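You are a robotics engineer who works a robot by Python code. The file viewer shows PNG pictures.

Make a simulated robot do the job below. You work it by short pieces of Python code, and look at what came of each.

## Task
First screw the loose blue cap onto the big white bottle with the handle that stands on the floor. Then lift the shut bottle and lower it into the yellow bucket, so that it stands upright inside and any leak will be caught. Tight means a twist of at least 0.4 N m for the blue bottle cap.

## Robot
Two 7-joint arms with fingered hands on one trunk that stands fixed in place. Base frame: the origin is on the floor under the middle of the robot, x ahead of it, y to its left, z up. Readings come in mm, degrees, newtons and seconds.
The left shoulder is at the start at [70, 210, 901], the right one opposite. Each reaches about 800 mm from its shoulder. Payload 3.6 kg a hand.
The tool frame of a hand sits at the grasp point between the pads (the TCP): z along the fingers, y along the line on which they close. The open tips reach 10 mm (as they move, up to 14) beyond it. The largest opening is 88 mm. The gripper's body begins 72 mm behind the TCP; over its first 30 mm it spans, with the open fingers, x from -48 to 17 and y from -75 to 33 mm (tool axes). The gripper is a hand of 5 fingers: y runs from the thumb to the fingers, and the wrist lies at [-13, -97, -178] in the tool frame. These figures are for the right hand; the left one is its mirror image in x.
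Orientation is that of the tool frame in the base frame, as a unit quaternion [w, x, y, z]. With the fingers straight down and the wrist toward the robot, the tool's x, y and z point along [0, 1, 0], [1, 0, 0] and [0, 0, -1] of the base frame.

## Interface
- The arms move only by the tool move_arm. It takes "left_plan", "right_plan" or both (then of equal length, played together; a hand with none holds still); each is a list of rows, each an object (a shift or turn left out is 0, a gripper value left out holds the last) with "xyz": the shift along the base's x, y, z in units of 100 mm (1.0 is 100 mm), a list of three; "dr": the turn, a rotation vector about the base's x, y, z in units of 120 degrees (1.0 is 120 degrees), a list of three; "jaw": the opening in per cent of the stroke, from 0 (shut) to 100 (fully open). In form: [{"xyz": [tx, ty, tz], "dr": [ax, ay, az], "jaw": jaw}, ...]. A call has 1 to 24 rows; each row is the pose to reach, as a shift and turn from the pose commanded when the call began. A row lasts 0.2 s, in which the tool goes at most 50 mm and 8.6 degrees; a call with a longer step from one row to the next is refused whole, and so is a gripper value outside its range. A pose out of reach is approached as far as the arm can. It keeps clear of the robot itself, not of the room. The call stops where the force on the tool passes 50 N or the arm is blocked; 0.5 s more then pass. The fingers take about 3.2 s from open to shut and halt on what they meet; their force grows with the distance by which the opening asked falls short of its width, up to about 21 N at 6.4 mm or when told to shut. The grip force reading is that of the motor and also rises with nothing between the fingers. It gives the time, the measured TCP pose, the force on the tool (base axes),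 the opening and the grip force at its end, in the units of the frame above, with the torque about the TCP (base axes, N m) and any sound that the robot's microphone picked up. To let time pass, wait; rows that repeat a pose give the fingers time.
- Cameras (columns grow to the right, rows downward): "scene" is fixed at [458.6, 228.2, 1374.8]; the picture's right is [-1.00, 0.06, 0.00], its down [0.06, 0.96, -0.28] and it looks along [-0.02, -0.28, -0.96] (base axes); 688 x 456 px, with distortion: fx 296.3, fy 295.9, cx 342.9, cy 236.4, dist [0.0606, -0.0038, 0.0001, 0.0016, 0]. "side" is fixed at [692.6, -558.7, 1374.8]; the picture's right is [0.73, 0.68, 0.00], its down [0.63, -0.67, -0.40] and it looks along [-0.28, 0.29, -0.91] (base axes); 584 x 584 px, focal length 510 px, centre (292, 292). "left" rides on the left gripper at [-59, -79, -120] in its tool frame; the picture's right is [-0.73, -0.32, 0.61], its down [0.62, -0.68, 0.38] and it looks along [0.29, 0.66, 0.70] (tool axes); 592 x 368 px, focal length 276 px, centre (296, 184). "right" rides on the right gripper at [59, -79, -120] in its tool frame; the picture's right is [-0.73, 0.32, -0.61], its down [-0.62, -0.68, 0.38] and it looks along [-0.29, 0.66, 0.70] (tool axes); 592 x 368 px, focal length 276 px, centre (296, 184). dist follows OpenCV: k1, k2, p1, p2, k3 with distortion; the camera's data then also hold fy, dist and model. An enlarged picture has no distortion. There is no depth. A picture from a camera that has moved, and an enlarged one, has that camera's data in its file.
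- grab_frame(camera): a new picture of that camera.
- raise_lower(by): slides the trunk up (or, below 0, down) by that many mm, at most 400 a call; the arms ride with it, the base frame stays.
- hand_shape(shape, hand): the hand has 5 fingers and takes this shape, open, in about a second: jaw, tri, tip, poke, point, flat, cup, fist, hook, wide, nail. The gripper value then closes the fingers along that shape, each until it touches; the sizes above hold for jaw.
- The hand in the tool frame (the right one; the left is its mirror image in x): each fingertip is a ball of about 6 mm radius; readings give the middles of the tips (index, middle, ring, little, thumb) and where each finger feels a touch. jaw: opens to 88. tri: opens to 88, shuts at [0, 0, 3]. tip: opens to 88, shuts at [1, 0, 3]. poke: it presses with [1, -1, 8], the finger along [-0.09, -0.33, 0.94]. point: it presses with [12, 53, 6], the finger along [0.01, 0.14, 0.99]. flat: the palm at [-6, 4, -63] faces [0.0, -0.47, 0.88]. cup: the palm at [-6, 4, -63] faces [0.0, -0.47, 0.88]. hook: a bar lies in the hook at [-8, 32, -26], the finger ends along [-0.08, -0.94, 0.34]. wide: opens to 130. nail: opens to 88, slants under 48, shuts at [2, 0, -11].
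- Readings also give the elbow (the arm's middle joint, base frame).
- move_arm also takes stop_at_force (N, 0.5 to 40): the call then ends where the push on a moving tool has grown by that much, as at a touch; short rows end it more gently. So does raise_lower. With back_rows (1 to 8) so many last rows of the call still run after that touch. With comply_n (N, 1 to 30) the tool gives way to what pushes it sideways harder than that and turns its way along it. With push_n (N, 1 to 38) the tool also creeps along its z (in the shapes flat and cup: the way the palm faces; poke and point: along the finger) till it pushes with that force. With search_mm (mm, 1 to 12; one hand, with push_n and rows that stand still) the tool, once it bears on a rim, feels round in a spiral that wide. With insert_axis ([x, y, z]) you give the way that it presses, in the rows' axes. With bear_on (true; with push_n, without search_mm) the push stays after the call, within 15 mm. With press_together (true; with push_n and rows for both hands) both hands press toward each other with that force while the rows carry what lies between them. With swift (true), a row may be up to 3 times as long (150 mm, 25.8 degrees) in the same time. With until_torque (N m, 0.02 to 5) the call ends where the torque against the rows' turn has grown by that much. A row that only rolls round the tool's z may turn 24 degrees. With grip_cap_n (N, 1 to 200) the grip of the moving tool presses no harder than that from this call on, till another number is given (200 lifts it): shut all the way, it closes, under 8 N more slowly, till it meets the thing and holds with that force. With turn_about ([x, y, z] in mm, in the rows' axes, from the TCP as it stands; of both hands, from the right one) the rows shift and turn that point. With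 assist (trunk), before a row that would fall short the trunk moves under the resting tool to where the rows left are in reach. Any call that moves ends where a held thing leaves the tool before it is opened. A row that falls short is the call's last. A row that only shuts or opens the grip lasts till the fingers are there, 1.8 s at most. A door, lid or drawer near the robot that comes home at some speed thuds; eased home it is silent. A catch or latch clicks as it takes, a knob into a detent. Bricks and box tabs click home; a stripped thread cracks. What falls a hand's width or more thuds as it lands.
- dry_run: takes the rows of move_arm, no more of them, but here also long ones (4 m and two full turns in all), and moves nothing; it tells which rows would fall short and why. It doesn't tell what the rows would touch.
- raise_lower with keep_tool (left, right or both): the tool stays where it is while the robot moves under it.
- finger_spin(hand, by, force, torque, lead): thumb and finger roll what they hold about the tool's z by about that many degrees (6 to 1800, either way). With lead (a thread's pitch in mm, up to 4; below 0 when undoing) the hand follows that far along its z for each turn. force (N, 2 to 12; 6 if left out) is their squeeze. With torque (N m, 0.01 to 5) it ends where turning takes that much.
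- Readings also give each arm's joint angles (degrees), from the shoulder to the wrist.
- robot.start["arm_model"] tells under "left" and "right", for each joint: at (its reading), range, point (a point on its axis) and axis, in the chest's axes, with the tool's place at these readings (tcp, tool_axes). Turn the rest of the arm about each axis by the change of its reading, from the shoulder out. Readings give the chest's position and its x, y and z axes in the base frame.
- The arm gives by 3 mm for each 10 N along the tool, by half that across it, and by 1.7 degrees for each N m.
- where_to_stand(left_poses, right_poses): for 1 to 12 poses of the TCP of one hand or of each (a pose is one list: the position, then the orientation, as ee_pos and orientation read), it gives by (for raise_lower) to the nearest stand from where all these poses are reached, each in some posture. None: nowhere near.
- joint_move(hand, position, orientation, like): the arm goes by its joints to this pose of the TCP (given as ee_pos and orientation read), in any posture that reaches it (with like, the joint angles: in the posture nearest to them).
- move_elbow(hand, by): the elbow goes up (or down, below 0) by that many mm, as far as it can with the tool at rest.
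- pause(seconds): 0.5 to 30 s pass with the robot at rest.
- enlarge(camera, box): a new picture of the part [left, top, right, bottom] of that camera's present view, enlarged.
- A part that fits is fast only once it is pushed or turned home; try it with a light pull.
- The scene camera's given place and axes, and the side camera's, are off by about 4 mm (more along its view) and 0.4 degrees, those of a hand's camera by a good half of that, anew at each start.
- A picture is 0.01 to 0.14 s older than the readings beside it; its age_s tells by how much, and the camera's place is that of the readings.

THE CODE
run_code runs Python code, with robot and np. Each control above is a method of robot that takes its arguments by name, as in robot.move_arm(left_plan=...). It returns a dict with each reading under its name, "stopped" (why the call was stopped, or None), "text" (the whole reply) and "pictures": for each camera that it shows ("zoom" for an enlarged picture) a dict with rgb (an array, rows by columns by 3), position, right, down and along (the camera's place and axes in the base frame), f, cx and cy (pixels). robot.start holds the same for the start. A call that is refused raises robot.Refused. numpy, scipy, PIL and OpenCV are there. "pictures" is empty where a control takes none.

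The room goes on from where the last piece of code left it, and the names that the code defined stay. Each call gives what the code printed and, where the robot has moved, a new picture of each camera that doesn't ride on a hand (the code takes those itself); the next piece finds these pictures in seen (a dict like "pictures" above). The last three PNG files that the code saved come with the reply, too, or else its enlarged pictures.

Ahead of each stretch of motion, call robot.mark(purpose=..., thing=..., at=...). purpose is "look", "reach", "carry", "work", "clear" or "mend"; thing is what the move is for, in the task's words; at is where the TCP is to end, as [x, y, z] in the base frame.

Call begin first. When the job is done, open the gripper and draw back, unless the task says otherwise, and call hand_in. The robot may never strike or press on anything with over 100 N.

Request:
begin()

```text
The code runs in /workdir/runs/start0.
time_s: 0.0
left_ee_pos: [464.9, 440.6, 513.9]
left_orientation: [-0.001, 0.707, 0.707, 0.0]
left_contact_force: [-0.1, 0.3, 0.2]
left_ft_torque: [-0.01, -0.02, -0.01]
left_opening: 87.4
left_grasp_force: 0.0
left_shape: jaw
left_fingertips: [[-5.6, 48.4, 2.3], [9.1, 50.7, 2.9], [23.4, 50.3, -0.2], [35.6, 48.2, -16.0], [0.0, -50.7, 0.7]]
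left_joint angles: [-4.1, 37.5, 14.2, 97.8, 42.4, -64.0, -7.1]
left_elbow: [84.2, 401.8, 660.4]
right_ee_pos: [413.6, -332.5, 493.4]
right_orientation: [0.0, 0.707, 0.707, -0.001]
right_contact_force: [0.0, 0.4, -0.4]
right_ft_torque: [0.02, 0.01, 0.02]
right_opening: 87.7
right_grasp_force: 0.0
right_shape: jaw
right_fingertips: [[4.8, 49.3, 1.8], [-8.7, 50.2, 3.6], [-22.6, 49.8, -0.3], [-36.3, 47.9, -16.0], [0.4, -50.0, 1.1]]
right_joint angles: [-13.0, 60.2, -15.0, 117.1, 26.4, -50.1, 41.6]
right_elbow: [63.0, -475.1, 742.8]
trunk travel left (down, up): [-437.0, 503.0]
chest position: [1.3, -0.1, 900.3]
chest axes: [[1.0, 0.0004, -0.0014], [-0.0004, 1.0, 0.0], [0.0014, 0.0, 1.0]]
at 0 s; pictures: scene, side
```

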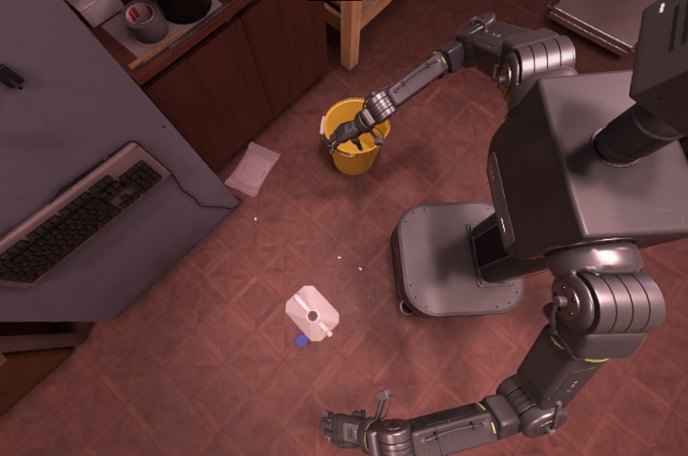

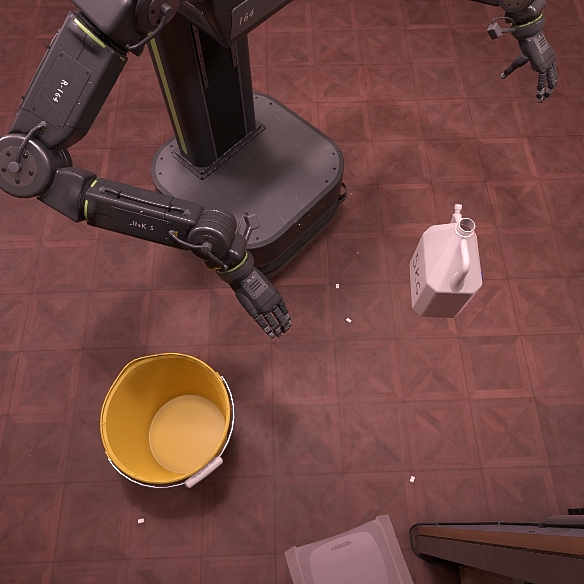

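```python
import numpy as np, json
from PIL import Image
print(robot.start.keys())
print(robot.start['text'])
print(json.dumps(robot.start['arm_model'],default=str))
for k,p in robot.start['pictures'].items():
    print(k,{a:b for a,b in p.items() if a!='rgb'})
z1=robot.enlarge(camera='scene',box=[270,275,360,360])
z2=robot.enlarge(camera='side',box=[385,195,515,325])
z3=robot.enlarge(camera='side',box=[85,335,255,505])
for z in (z1,z2,z3):
    print(z['text']); print({a:b for a,b in z['pictures']['zoom'].items() if a!='rgb'}, z['pictures']['zoom']['rgb'].shape)
```

```text
dict_keys(['stopped', 'text', 'time_s', 'left_ee_pos', 'left_orientation', 'left_contact_force', 'left_ft_torque', 'left_opening', 'left_grasp_force', 'left_shape', 'left_fingertips', 'left_joint angles', 'left_elbow', 'right_ee_pos', 'right_orientation', 'right_contact_force', 'right_ft_torque', 'right_opening', 'right_grasp_force', 'right_shape', 'right_fingertips', 'right_joint angles', 'right_elbow', 'trunk travel left (down, up)', 'chest position', 'chest axes', 'pictures', 'arm_model'])
time_s: 0.0
left_ee_pos: [464.9, 440.6, 513.9]
left_orientation: [-0.001, 0.707, 0.707, 0.0]
left_contact_force: [-0.1, 0.3, 0.2]
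left_ft_torque: [-0.01, -0.02, -0.01]
left_opening: 87.4
left_grasp_force: 0.0
left_shape: jaw
left_fingertips: [[-5.6, 48.4, 2.3], [9.1, 50.7, 2.9], [23.4, 50.3, -0.2], [35.6, 48.2, -16.0], [0.0, -50.7, 0.7]]
left_joint angles: [-4.1, 37.5, 14.2, 97.8, 42.4, -64.0, -7.1]
left_elbow: [84.2, 401.8, 660.4]
right_ee_pos: [413.6, -332.5, 493.4]
right_orientation: [0.0, 0.707, 0.707, -0.001]
right_contact_force: [0.0, 0.4, -0.4]
right_ft_torque: [0.02, 0.01, 0.02]
right_opening: 87.7
right_grasp_force: 0.0
right_shape: jaw
right_fingertips: [[4.8, 49.3, 1.8], [-8.7, 50.2, 3.6], [-22.6, 49.8, -0.3], [-36.3, 47.9, -16.0], [0.4, -50.0, 1.1]]
right_joint angles: [-13.0, 60.2, -15.0, 117.1, 26.4, -50.1, 41.6]
right_elbow: [63.0, -475.1, 742.8]
trunk travel left (down, up): [-437.0, 503.0]
chest position: [1.3, -0.1, 900.3]
chest axes: [[1.0, 0.0004, -0.0014], [-0.0004, 1.0, 0.0], [0.0014, 0.0, 1.0]]
{"left": {"at": [-4.08, 37.47, 14.2, 97.78, 42.38, -63.96, -7.06], "range": [[-66.0, 170.0], [-23.0, 147.0], [-147.0, 147.0], [2.0, 144.0], [-164.0, 164.0], [-81.0, 81.0], [-172.0, 172.0]], "point": [[68.8, 142.4, 0.2], [68.8, 210.3, 0.2], [63.7, 266.3, -72.6], [80.2, 402.6, -240.3], [173.4, 431.2, -245.3], [366.7, 453.1, -208.1], [399.9, 453.1, -252.0]], "axis": [[0.0, -1.0, 0.0], [0.9976, 0.0, -0.0698], [0.0554, -0.6084, 0.7917], [0.2036, -0.7694, -0.6055], [-0.976, -0.1106, -0.1878], [0.0982, -0.9924, 0.0741], [-0.6032, -0.0001, 0.7976]], "slides": [false, false, false, false, false, false, false], "tcp": [463.9, 440.5, -385.8], "tool_axes": [[-0.0001, 1.0, 0.0001], [1.0, 0.0001, 0.0017], [0.0017, 0.0001, -1.0]]}, "right": {"at": [-12.95, 60.19, -15.0, 117.09, 26.42, -50.09, 41.55], "range": [[-66.0, 170.0], [-23.0, 147.0], [-147.0, 147.0], [2.0, 144.0], [-164.0, 164.0], [-81.0, 81.0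], [-172.0, 172.0]], "point": [[68.8, -142.4, 0.2], [68.8, -210.3, 0.2], [58.6, -290.1, -44.4], [60.7, -472.7, -161.1], [148.4, -446.0, -194.8], [315.5, -345.1, -227.7], [348.7, -345.0, -271.5]], "axis": [[0.0, -1.0, 0.0], [-0.9749, 0.0, 0.2228], [-0.1108, -0.8676, -0.4847], [0.439, -0.4802, 0.7594], [0.8442, 0.5097, -0.1657], [0.53, -0.7477, 0.4], [0.603, 0.0006, -0.7977]], "slides": [false, false, false, false, false, false, false], "tcp": [412.7, -332.4, -405.4], "tool_axes": [[-0.0011, 1.0, -0.0001], [1.0, 0.0011, 0.0015], [0.0015, -0.0001, -1.0]]}}
scene {'position': array([ 458.6,  228.2, 1374.8]), 'right': array([-0.9982,  0.0604,  0.    ]), 'down': array([ 0.058 ,  0.9584, -0.2794]), 'along': array([-0.0169, -0.2789, -0.9602]), 'f': 296.3, 'cx': 342.9, 'cy': 236.4, 'fy': 295.9, 'dist': array([ 0.0606, -0.0038,  0.0001,  0.0016,  0.    ]), 'model': 'radial', 'age_s': 0.049}
right {'position': array([ 335.8, -272.6,  614.2]), 'right': array([ 0.3245, -0.7244,  0.6082]), 'down': array([-0.681 , -0.6252, -0.3814]), 'along': array([ 0.6565, -0.2904, -0.6962]), 'f': 275.6, 'cx': 296.0, 'cy': 184.0, 'age_s': 0.053}
left {'position': array([385.9, 383. , 634.6]), 'right': array([-0.3223, -0.7262, -0.6073]), 'down': array([-0.6817,  0.6232, -0.3834]), 'along': array([ 0.6568,  0.2904, -0.6959]), 'f': 275.6, 'cx': 296.0, 'cy': 184.0, 'age_s': 0.047}
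side {'position': array([ 692.6, -558.7, 1374.8]), 'right': array([0.7287, 0.6849, 0.    ]), 'down': array([ 0.6263, -0.6663, -0.4047]), 'along': array([-0.2772,  0.2949, -0.9145]), 'f': 509.8, 'cx': 292.0, 'cy': 292.0, 'age_s': 0.029}
5.38 times; it has an f, cx and cy of its own
{'position': array([ 458.6,  228.2, 1374.8]), 'right': array([-0.9982,  0.0604,  0.    ]), 'down': array([ 0.058 ,  0.9584, -0.2794]), 'along': array([-0.0169, -0.2789, -0.9602]), 'f': 1595.5, 'cx': 493.5, 'cy': -207.4, 'age_s': 0.049} (452, 688, 3)
4.49 times; it has an f, cx and cy of its own
{'position': array([ 692.6, -558.7, 1374.8]), 'right': array([0.7287, 0.6849, 0.    ]), 'down': array([ 0.6263, -0.6663, -0.4047]), 'along': array([-0.2772,  0.2949, -0.9145]), 'f': 2290.0, 'cx': -417.8, 'cy': 435.8, 'age_s': 0.029} (584, 584, 3)
3.44 times; it has an f, cx and cy of its own
{'position': array([ 692.6, -558.7, 1374.8]), 'right': array([0.7287, 0.6849, 0.    ]), 'down': array([ 0.6263, -0.6663, -0.4047]), 'along': array([-0.2772,  0.2949, -0.9145]), 'f': 1751.2, 'cx': 711.1, 'cy': -147.7, 'age_s': 0.029} (584, 584, 3)
at 0 s; pictures: 002_zoom.png, 003_zoom.png, 004_zoom.png
```

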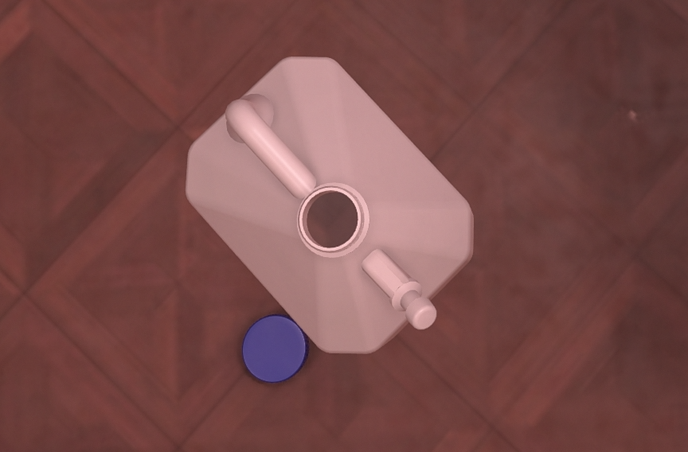

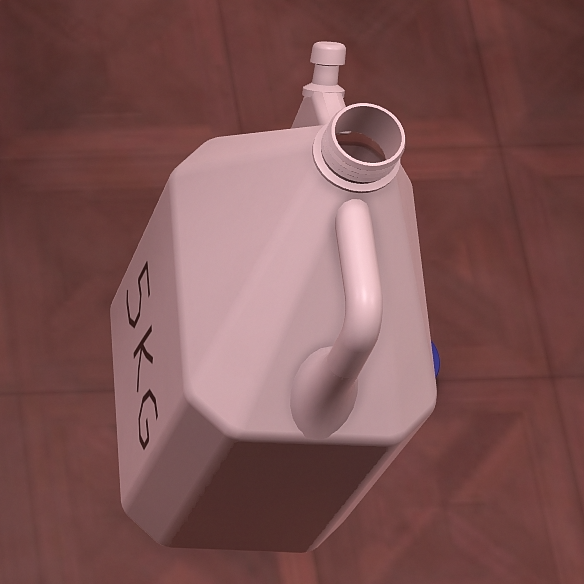

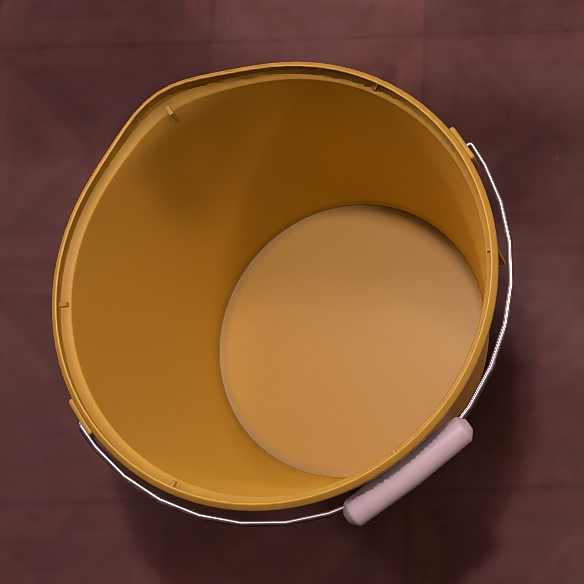

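```python
Z1,Z2,Z3=[z['pictures']['zoom'] for z in (z1,z2,z3)]
L0=robot.grab_frame(camera='left')['pictures']['left']
R0=robot.grab_frame(camera='right')['pictures']['right']
Image.fromarray(L0['rgb']).resize((1184,736),Image.LANCZOS).save('L0.png')
Image.fromarray(R0['rgb']).resize((1184,736),Image.LANCZOS).save('R0.png')
z4=robot.enlarge(camera='scene',box=[305,85,405,185]); Z4=z4['pictures']['zoom']
Image.fromarray(Z4['rgb']).save('Z4.png')
print({a:b for a,b in Z4.items() if a!='rgb'})
```

```text
{'position': array([ 458.6,  228.2, 1374.8]), 'right': array([-0.9982,  0.0604,  0.    ]), 'down': array([ 0.058 ,  0.9584, -0.2794]), 'along': array([-0.0169, -0.2789, -0.9602]), 'f': 1366.2, 'cx': 288.7, 'cy': 688.4, 'age_s': 0.049}
at 0 s; pictures: L0.png, R0.png, Z4.png
```

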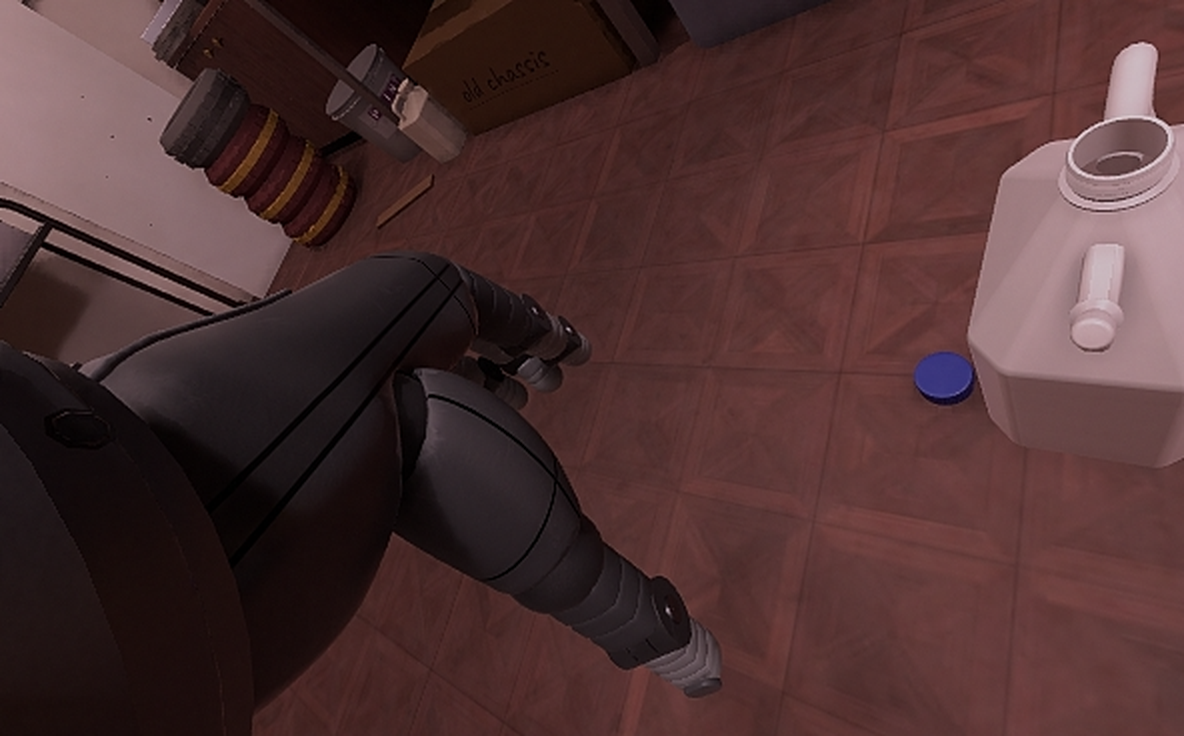

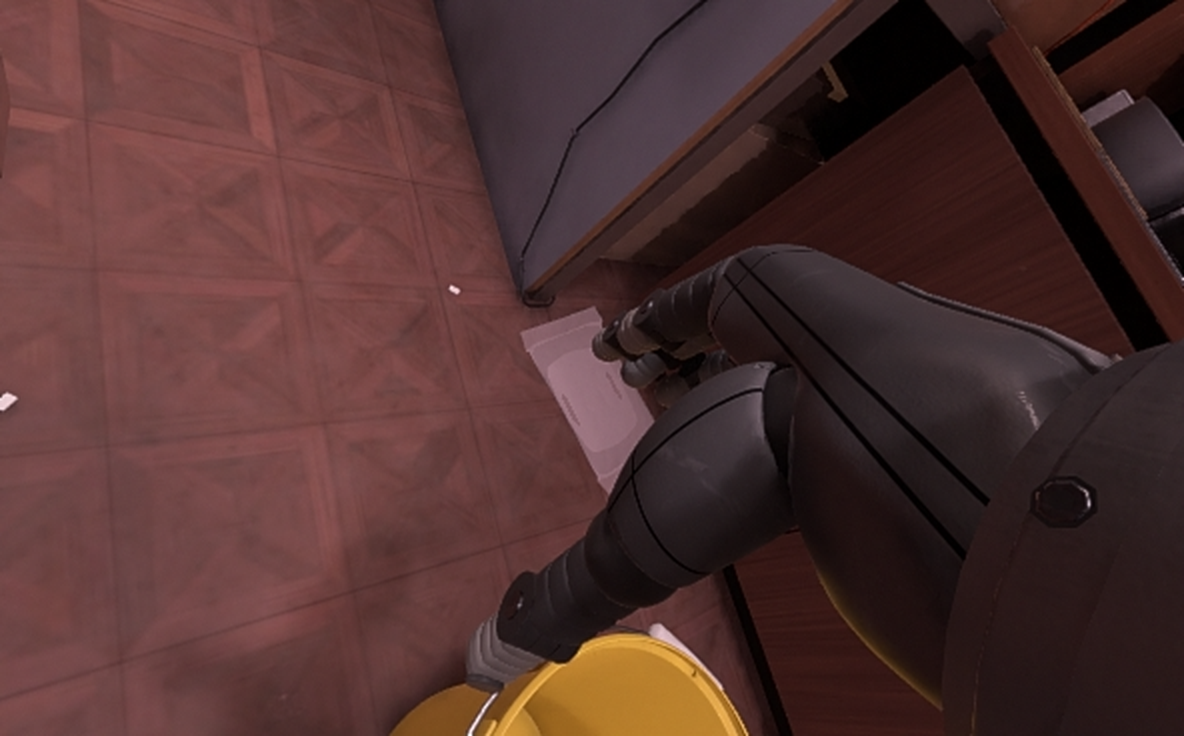

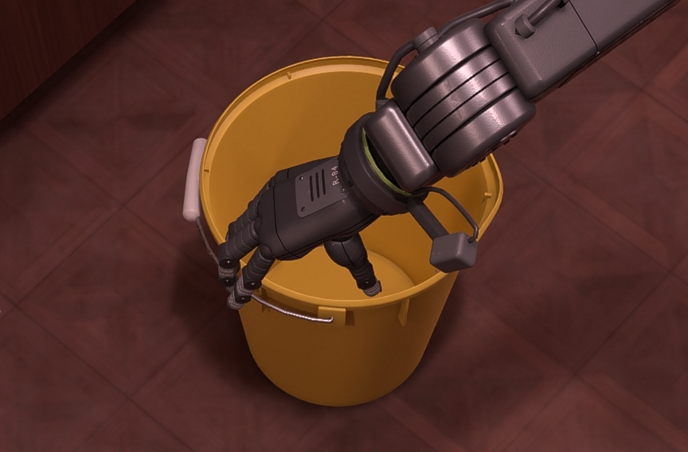

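```python
z5=robot.enlarge(camera='left',box=[440,5,592,245]); Z5=z5['pictures']['zoom']
print({a:b for a,b in Z5.items() if a!='rgb'},Z5['rgb'].shape)
z6=robot.enlarge(camera='left',box=[500,45,592,110]); Z6=z6['pictures']['zoom']
print({a:b for a,b in Z6.items() if a!='rgb'},Z6['rgb'].shape)
z7=robot.enlarge(camera='left',box=[440,160,520,220]); Z7=z7['pictures']['zoom']
print({a:b for a,b in Z7.items() if a!='rgb'},Z7['rgb'].shape)
import cv2
def ray(P,u,v):
    if 'dist' in P and P.get('dist') is not None:
        K=np.array([[P['f'],0,P['cx']],[0,P.get('fy',P['f']),P['cy']],[0,0,1]])
        x,y=cv2.undistortPoints(np.array([[[u,v]]],float),K,np.array(P['dist'],float))[0,0]
    else:
        x=(u-P['cx'])/P['f'];y=(v-P['cy'])/P['f']
    d=np.array(P['along'])+x*np.array(P['right'])+y*np.array(P['down'])
    return np.array(P['position'],float),d/np.linalg.norm(d)
def onz(P,u,v,z):
    o,d=ray(P,u,v); return o+d*(z-o[2])/d[2]
def tri(*obs):
    A=np.zeros((3,3));b=np.zeros(3);rs=[]
    for P,u,v in obs:
        o,d=ray(P,u,v);M=np.eye(3)-np.outer(d,d);A+=M;b+=M@o;rs.append((o,M))
    x=np.linalg.solve(A,b)
    return x.round(1),[round(float(np.linalg.norm(M@(x-o))),1) for o,M in rs]
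def proj(P,X):
    d=np.array(X,float)-P['position'];z=d@P['along']
    x=d@P['right']/z;y=d@P['down']/z
    if P.get('dist') is not None:
        k1,k2,p1,p2,k3=P['dist'];r2=x*x+y*y;s=1+k1*r2+k2*r2*r2
        x,y=x*s+2*p1*x*y+p2*(r2+2*x*x),y*s+p1*(r2+2*y*y)+2*p2*x*y
    return np.stack([P['cx']+P['f']*x,P['cy']+P.get('fy',P['f'])*y],-1)
print('neck',tri((Z1,330.5,218.5),(Z2,368,135),(L0,1121/2,147/2)))
print('spout',tri((Z1,422,314),(Z2,328,47),(L0,1093/2,332/2)))
print('cap',tri((Z1,274,349),(L0,943/2,374/2)))
print('handle bend',tri((Z1,241,113),(Z2,363,315),(L0,1137/2,54/2)))
```

```text
{'position': array([385.9, 383. , 634.6]), 'right': array([-0.3223, -0.7262, -0.6073]), 'down': array([-0.6817,  0.6232, -0.3834]), 'along': array([ 0.6568,  0.2904, -0.6959]), 'f': 422.5, 'cx': 138.1, 'cy': 274.5, 'age_s': 0.047} (368, 592, 3)
{'position': array([385.9, 383. , 634.6]), 'right': array([-0.3223, -0.7262, -0.6073]), 'down': array([-0.6817,  0.6232, -0.3834]), 'along': array([ 0.6568,  0.2904, -0.6959]), 'f': 1560.2, 'cx': -1083.8, 'cy': 787.0, 'age_s': 0.047} (368, 592, 3)
{'position': array([385.9, 383. , 634.6]), 'right': array([-0.3223, -0.7262, -0.6073]), 'down': array([-0.6817,  0.6232, -0.3834]), 'along': array([ 0.6568,  0.2904, -0.6959]), 'f': 1690.2, 'cx': -832.5, 'cy': 147.2, 'age_s': 0.047} (368, 592, 3)
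neck (array([559.9, 198.4, 319. ]), [1.3, 1.5, 0.4])
spout (array([505.3, 261.6, 275.9]), [2.2, 2.7, 1.0])
cap (array([639.6, 288.7,  14. ]), [0.0, 0.0])
handle bend (array([620.2, 127.6, 286.4]), [2.9, 2.9, 2.3])
at 0 s; pictures: 008_zoom.png, 009_zoom.png, 010_zoom.png
```

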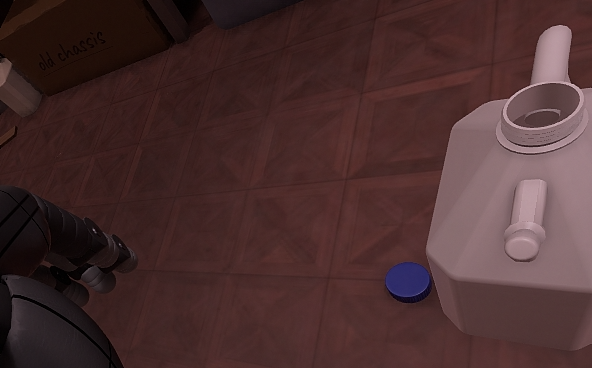

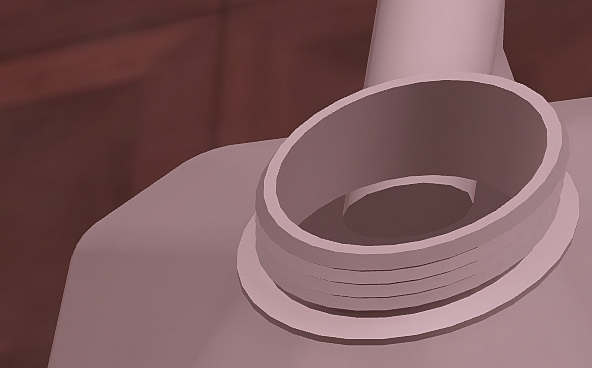

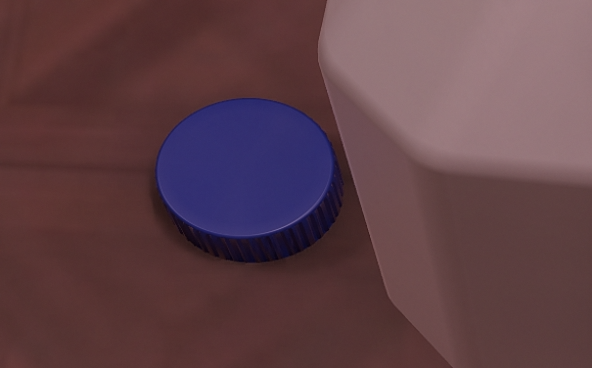

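```python
from scipy.optimize import least_squares
def fitc(P,pts,z):
    X=np.array([onz(P,u,v,z)[:2] for u,v in pts])
    r=least_squares(lambda p:np.linalg.norm(X-p[:2],axis=1)-p[2],[*X.mean(0),20])
    return r.x.round(1),np.abs(r.fun).max().round(2)
capL=[(157,165),(247,98),(334,165),(243,238),(190,222),(305,217),(183,119),(310,119)]
capS=[(243,349),(274,316),(305,349),(274,382)]
for z in (12,16,20,24):
    print(z,fitc(Z7,capL,z),fitc(Z1,capS,z))
print('cap bottom',fitc(Z7,[(250,263),(200,251),(300,251),(335,215),(343,187),(175,228)],0))
neckL=[(264,195),(300,128),(370,88),(450,72),(530,89),(561,140),(520,208),(440,244),(350,254),(285,233)]
neckin=[(276,193),(450,80),(548,140),(360,245),(308,135),(510,200)]
for z in (312,316,320,324):
    print(z,fitc(Z6,neckL,z),fitc(Z6,neckin,z),fitc(Z1,[(301,218),(330,187),(361,218),(331,250)],z),fitc(Z2,[(331,132),(366,103),(405,137),(370,167)],z))
# shoulder corners
print(tri((Z1,333,59),(Z2,186,396)))
print(tri((Z1,287,57),(Z2,228,438)))
print(tri((Z1,189,147),(Z2,398,443)))
print(tri((Z1,186,196),(Z2,436,404),(L0,1003/2,177/2)))
print(tri((Z1,472,210),(Z2,172,176)))
print(tri((Z1,473,256),(Z2,208,140)))
print(tri((Z1,325,352),(L0,970/2,333/2)))
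print(tri((Z1,372,352),(L0,1000/2,374/2)))
print('bottom',[onz(Z2,u,v,0).round(0) for u,v in [(121,507),(163,547),(312,552),(111,312)]],[onz(L0,u/2,v/2,0).round(0) for u,v in [(990,420),(1018,445),(1155,467)]])
print('handle start',tri((Z1,306,190),(Z2,352,207)))
print('handle foot',tri((Z1,250,117),(Z2,322,392)))
# bucket
rim=[(52,300),(75,400),(170,498),(260,511),(350,492),(440,425),(498,270),(470,160),(380,82),(290,62)]
rimS=[(200,185),(230,103),(290,64),(350,56),(215,250),(300,300),(360,307),(420,292)]
for z in (240,260,280,300,320):
    print(z,fitc(Z3,rim,z),fitc(Z4,rimS,z))
print(fitc(Z3,[(220,345),(260,252),(360,205),(440,235),(480,295),(250,432),(330,476)],5))
print(fitc(Z4,[(250,350),(280,390),(335,406),(390,392),(420,360)],0))
```

```text
12 (array([640.3, 288.8,  25.5]), np.float64(0.57)) (array([639.8, 288.6,  25.1]), np.float64(0.09))
16 (array([638.7, 289.4,  25.3]), np.float64(0.57)) (array([639.3, 288.5,  25.1]), np.float64(0.09))
20 (array([637. , 290. ,  25.2]), np.float64(0.57)) (array([638.8, 288.3,  25. ]), np.float64(0.09))
24 (array([635.4, 290.6,  25. ]), np.float64(0.56)) (array([638.2, 288.1,  24.9]), np.float64(0.09))
cap bottom (array([636.5, 291.1,  25.9]), np.float64(0.34))
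312 (array([564.5, 195.6,  19.8]), np.float64(0.33)) (array([564.4, 195.4,  17.9]), np.float64(0.37)) (array([561.6, 198.1,  19.5]), np.float64(0.15)) (array([557.5, 203.3,  19.9]), np.float64(0.15))
316 (array([562.2, 197.9,  19.6]), np.float64(0.33)) (array([562.2, 197.7,  17.7]), np.float64(0.37)) (array([561.2, 198.2,  19.4]), np.float64(0.15)) (array([558. , 200.4,  19.9]), np.float64(0.15))
320 (array([560. , 200.2,  19.3]), np.float64(0.32)) (array([560. , 200.1,  17.5]), np.float64(0.37)) (array([560.8, 198.3,  19.3]), np.float64(0.15)) (array([558.5, 197.5,  19.8]), np.float64(0.15))
324 (array([557.8, 202.6,  19.1]), np.float64(0.32)) (array([557.8, 202.4,  17.2]), np.float64(0.36)) (array([560.4, 198.4,  19.2]), np.float64(0.15)) (array([559. , 194.7,  19.7]), np.float64(0.15))
(array([567.8,  80.3, 184.9]), [1.0, 1.0])
(array([601.4,  76.4, 183.6]), [1.5, 1.5])
(array([673.7, 137.7, 187.6]), [1.5, 1.5])
(array([676.1, 174.1, 183.8]), [2.7, 2.1, 1.5])
(array([471.8, 194.5, 178.6]), [0.4, 0.4])
(array([473. , 226.6, 183. ]), [0.2, 0.2])
(array([579.3, 284.1, 196.6]), [0.8, 0.8])
(array([548.5, 287.7, 179.3]), [0.2, 0.2])
bottom [array([565.,  87.,   0.]), array([601.,  83.,   0.]), array([673., 146.,  -0.]), array([473., 195.,   0.])] [array([581., 288.,   0.]), array([549., 287.,   0.]), array([480., 227.,   0.])]
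handle start (array([577.2, 177.6, 288.5]), [2.6, 2.6])
handle foot (array([625.3, 120.9, 210.7]), [1.9, 1.9])
240 (array([ 349.5, -599.6,  141.7]), np.float64(1.46)) (array([ 353.5, -612.6,  142.9]), np.float64(4.89))
260 (array([ 355.6, -598.9,  139.2]), np.float64(1.43)) (array([ 355.4, -597.8,  140.3]), np.float64(4.8))
280 (array([ 361.6, -598.1,  136.7]), np.float64(1.41)) (array([ 357.2, -583. ,  137.8]), np.float64(4.72))
300 (array([ 367.7, -597.4,  134.2]), np.float64(1.38)) (array([ 359.1, -568.2,  135.3]), np.float64(4.63))
320 (array([ 373.7, -596.7,  131.7]), np.float64(1.36)) (array([ 360.9, -553.3,  132.8]), np.float64(4.54))
(array([ 354.6, -598.2,  100.1]), np.float64(1.13))
(array([ 354.1, -598.1,  104. ]), np.float64(1.1))
at 0 s; pictures: none, as the robot has not moved
```

```python
def zoom(cam,box,name=None,scale=1):
    P=robot.enlarge(camera=cam,box=box)['pictures']['zoom']
    if name:
        im=Image.fromarray(P['rgb']); im.resize((int(im.width*scale),int(im.height*scale)),Image.LANCZOS).save(name)
    return P
A1=zoom('side',[400,240,490,330],'A1.png',2)
A2=zoom('side',[470,0,580,110],'A2.png',1.5)
A3=zoom('scene',[310,376,430,456],'A3.png',1.5)
```

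```text
at 0 s; pictures: A1.png, A2.png, A3.png
```

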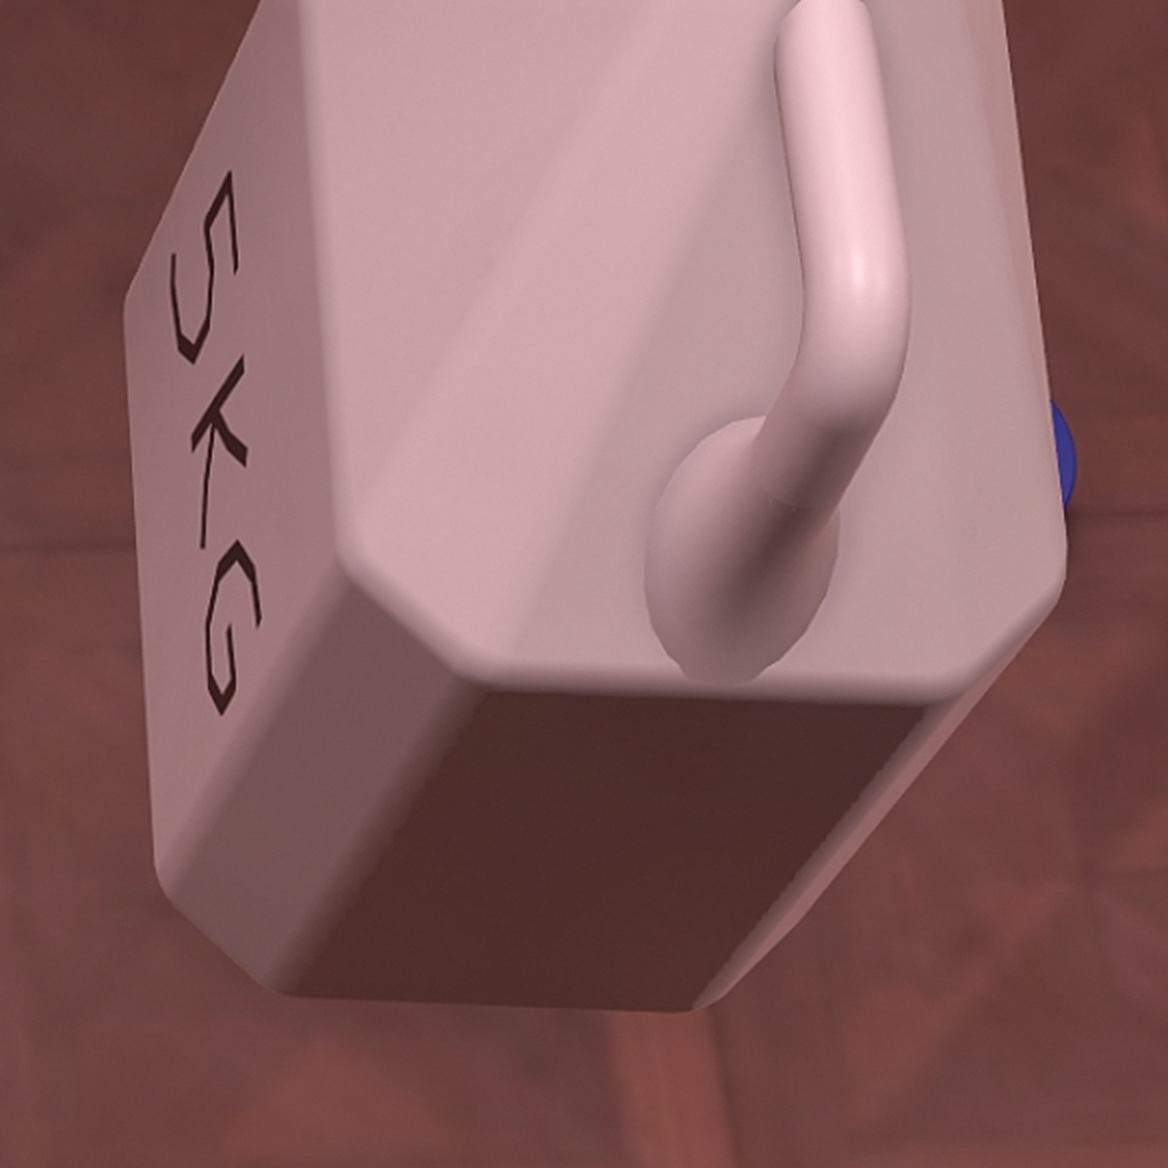

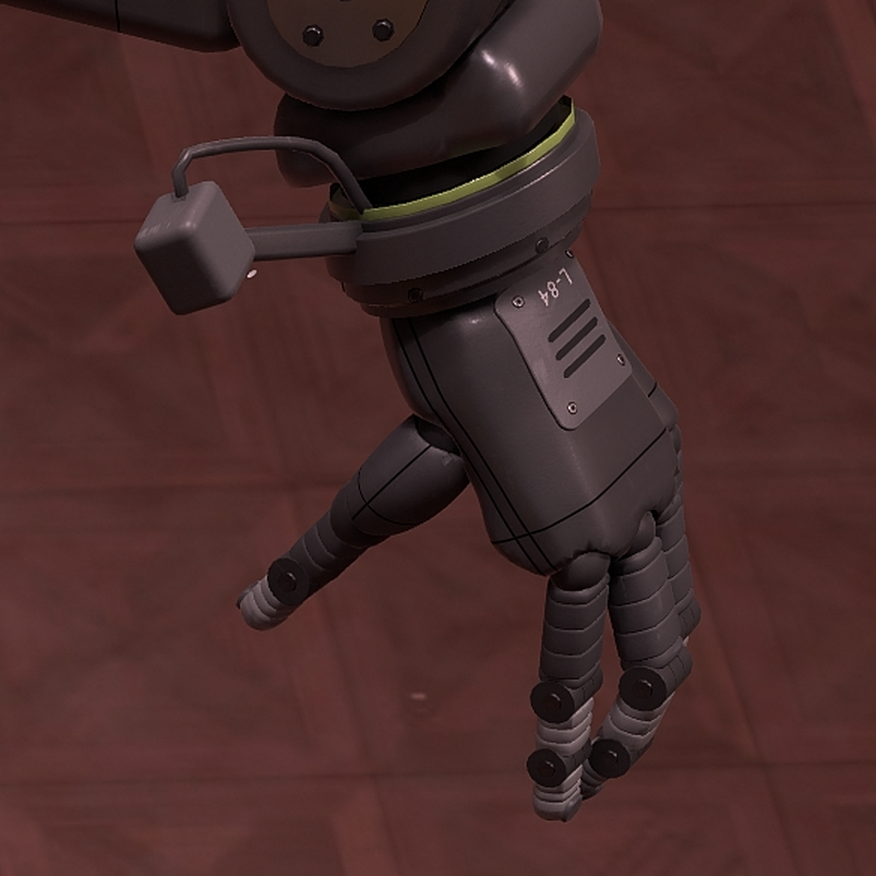

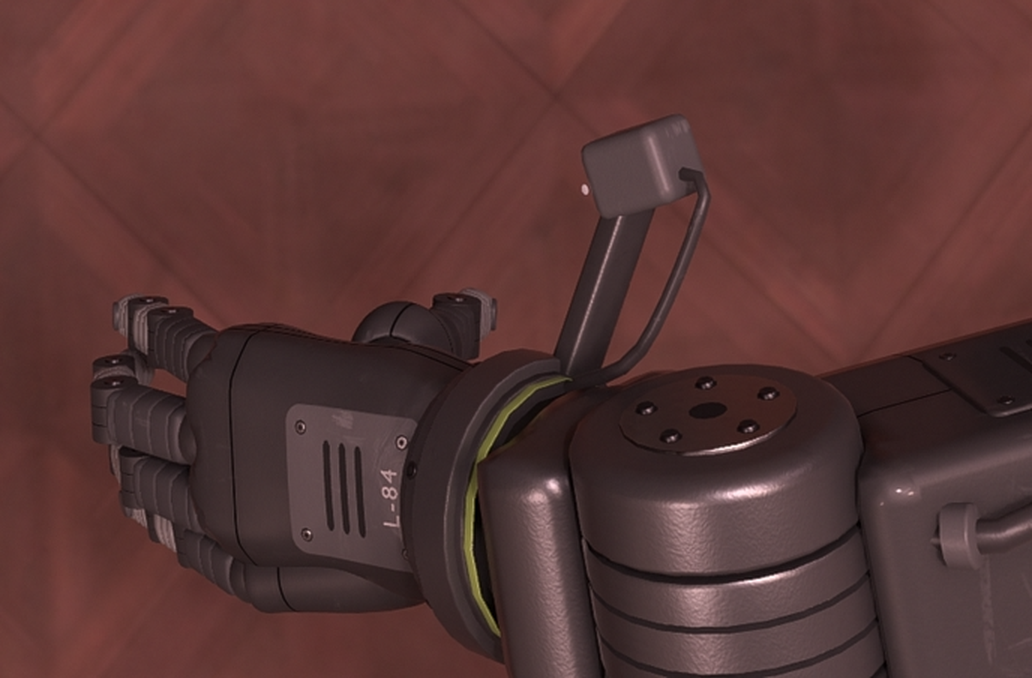

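```python
from scipy.spatial.transform import Rotation as Rot, Slerp
AM=robot.start['arm_model']
def fk(hand,q,full=False):
    m=AM[hand];R=np.eye(3);t=np.zeros(3);pts=[]
    for i in range(7):
        p=np.array(m['point'][i]);a=np.array(m['axis'][i]);a=a/np.linalg.norm(a)
        pts.append(R@p+t)
        Ri=Rot.from_rotvec(a*np.radians(q[i]-m['at'][i])).as_matrix()
        t=t+R@(p-Ri@p);R=R@Ri
    T=R@np.array(m['tool_axes']).T;p=R@np.array(m['tcp'])+t
    return (p,T,np.array(pts)) if full else (p,T)
def ik(hand,p,R,cz,q0,margin=3):
    m=AM[hand];lo,hi=np.array(m['range']).T;lo=lo+margin;hi=hi-margin
    tgt=np.array(p,float)-[1.3,0,cz];q0=np.clip(np.array(q0,float),lo+.01,hi-.01)
    def f(q):
        pp,T=fk(hand,q)
        return np.r_[pp-tgt,200*Rot.from_matrix(T@R.T).as_rotvec(),0.01*(q-q0)]
    r=least_squares(f,q0,bounds=(lo,hi),max_nfev=60)
    return r.x,np.linalg.norm(r.fun[:6])
def quat(R):
    x,y,z,w=Rot.from_matrix(R).as_quat();return [float(w),float(x),float(y),float(z)]
def qR(q): return Rot.from_quat([q[1],q[2],q[3],q[0]]).as_matrix()
Rd=np.array([[0,1,0],[1,0,0],[0,0,-1.]]).T
def Rz(a): return Rot.from_euler('z',a,degrees=True).as_matrix()
def Rx(a): return Rot.from_euler('x',a,degrees=True).as_matrix()
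def Ry(a): return Rot.from_euler('y',a,degrees=True).as_matrix()
for e in (2,10,20,30,40,50):
    q=list(AM['left']['at']);q[3]=e;p,T,pts=fk('left',q,True);print(e,np.linalg.norm(pts[5]-pts[1]).round(1))
BC=np.array([574.5,183.5,0]);BA=-49.5
av=np.array([np.cos(np.radians(BA)),np.sin(np.radians(BA)),0]);nv=np.array([-av[1],av[0],0]);up=np.array([0,0,1.])
def B(a,n,z): return BC+a*av+n*nv+z*up
def toB(X): d=np.array(X)-BC; return np.stack([d@av,d@nv,d@up],-1)
def onplane(P,u,v,n=0):
    o,d=ray(P,u,v);return toB(o+d*((B(0,n,0)-o)@nv)/(d@nv)).round(1)
print([toB(onz(A1,u/2,v/2,0)).round(1) for u,v in [(125,300),(157,875),(280,995),(700,1011)]])
print([toB(onz(A1,u/2,v/2,184)).round(1) for u,v in [(345,565),(480,685),(945,703),(1066,585)]])
print([toB(onz(Z1,u,v,184)).round(1) for u,v in [(287,57),(333,59),(472,210),(473,256),(372,352),(325,352),(186,196),(189,147)]])
print([toB(onz(L0,u/2,v/2,0)).round(1) for u,v in [(990,420),(1018,445),(1155,467)]])
print('neck',toB([559.9,198.4,319]))
print('handle side cam',[onplane(A1,u/2,v/2) for u,v in [(828,40),(850,270),(850,370),(800,490),(740,570)]])
def overlay(P,name,lines,scale=2):
    im=cv2.resize(P['rgb'],None,fx=scale,fy=scale,interpolation=cv2.INTER_CUBIC).copy()
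    for Ls in lines:
        uv=proj(P,np.array(Ls))*scale
        cv2.polylines(im,[np.round(uv*16).astype(np.int32)],False,(0,255,0),1,cv2.LINE_AA,4)
    Image.fromarray(im).save(name)
octo=[(96,48),(72,72),(-72,72),(-96,48),(-96,-48),(-72,-72),(72,-72),(96,-48),(96,48)]
def circ(c,r): return [np.array(c)+r*np.array([np.cos(t),np.sin(t),0]) for t in np.linspace(0,2*np.pi,40)]
def blines():
    return [[B(a,n,z) for a,n in octo] for z in (0,184)]+[[B(a,n,0),B(a,n,184)] for a,n in octo]+[circ(B(-20.5,0,319),19.5),[B(0,0,277),B(58,0,280),B(72,0,272),B(78,0,255),B(80,0,200)]]
overlay(A1,'o1.png',blines());overlay(Z1,'o2.png',blines());overlay(Z5,'o3.png',blines())
```

```text
2 598.9
10 600.8
20 599.0
30 592.7
40 581.8
50 566.6
[array([-79. , -70.3,   0. ]), array([ 65.7, -69.7,   0. ]), array([ 93.3, -43.8,   0. ]), array([92.7, 49.3,  0. ])]
[array([ 74.4, -72.5, 184. ]), array([ 99.3, -47.5, 184. ]), array([ 98.8,  43.5, 184. ]), array([ 72. ,  69.9, 184. ])]
[array([ 99.5, -47.7, 184. ]), array([ 74.7, -71.3, 184. ]), array([-75.1, -70.5, 184. ]), array([-98.6, -49. , 184. ]), array([-96.1,  47.3, 184. ]), array([-73.1,  71.1, 184. ]), array([ 75.8,  71.7, 184. ]), array([100.5,  47.4, 184. ])]
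[array([-75.3,  72.8,   0. ]), array([-95.8,  47.7,   0. ]), array([-94.9, -43.4,   0. ])]
neck [-20.81199039  -1.42515118 319.        ]
handle side cam [array([  5. ,  -0. , 278.3]), array([ 53.7,  -0. , 277.6]), array([ 71.9,  -0. , 272.3]), array([ 80.8,  -0. , 239.2]), array([ 79.9,   0. , 200.9])]
at 0 s; pictures: o1.png, o2.png, o3.png
```

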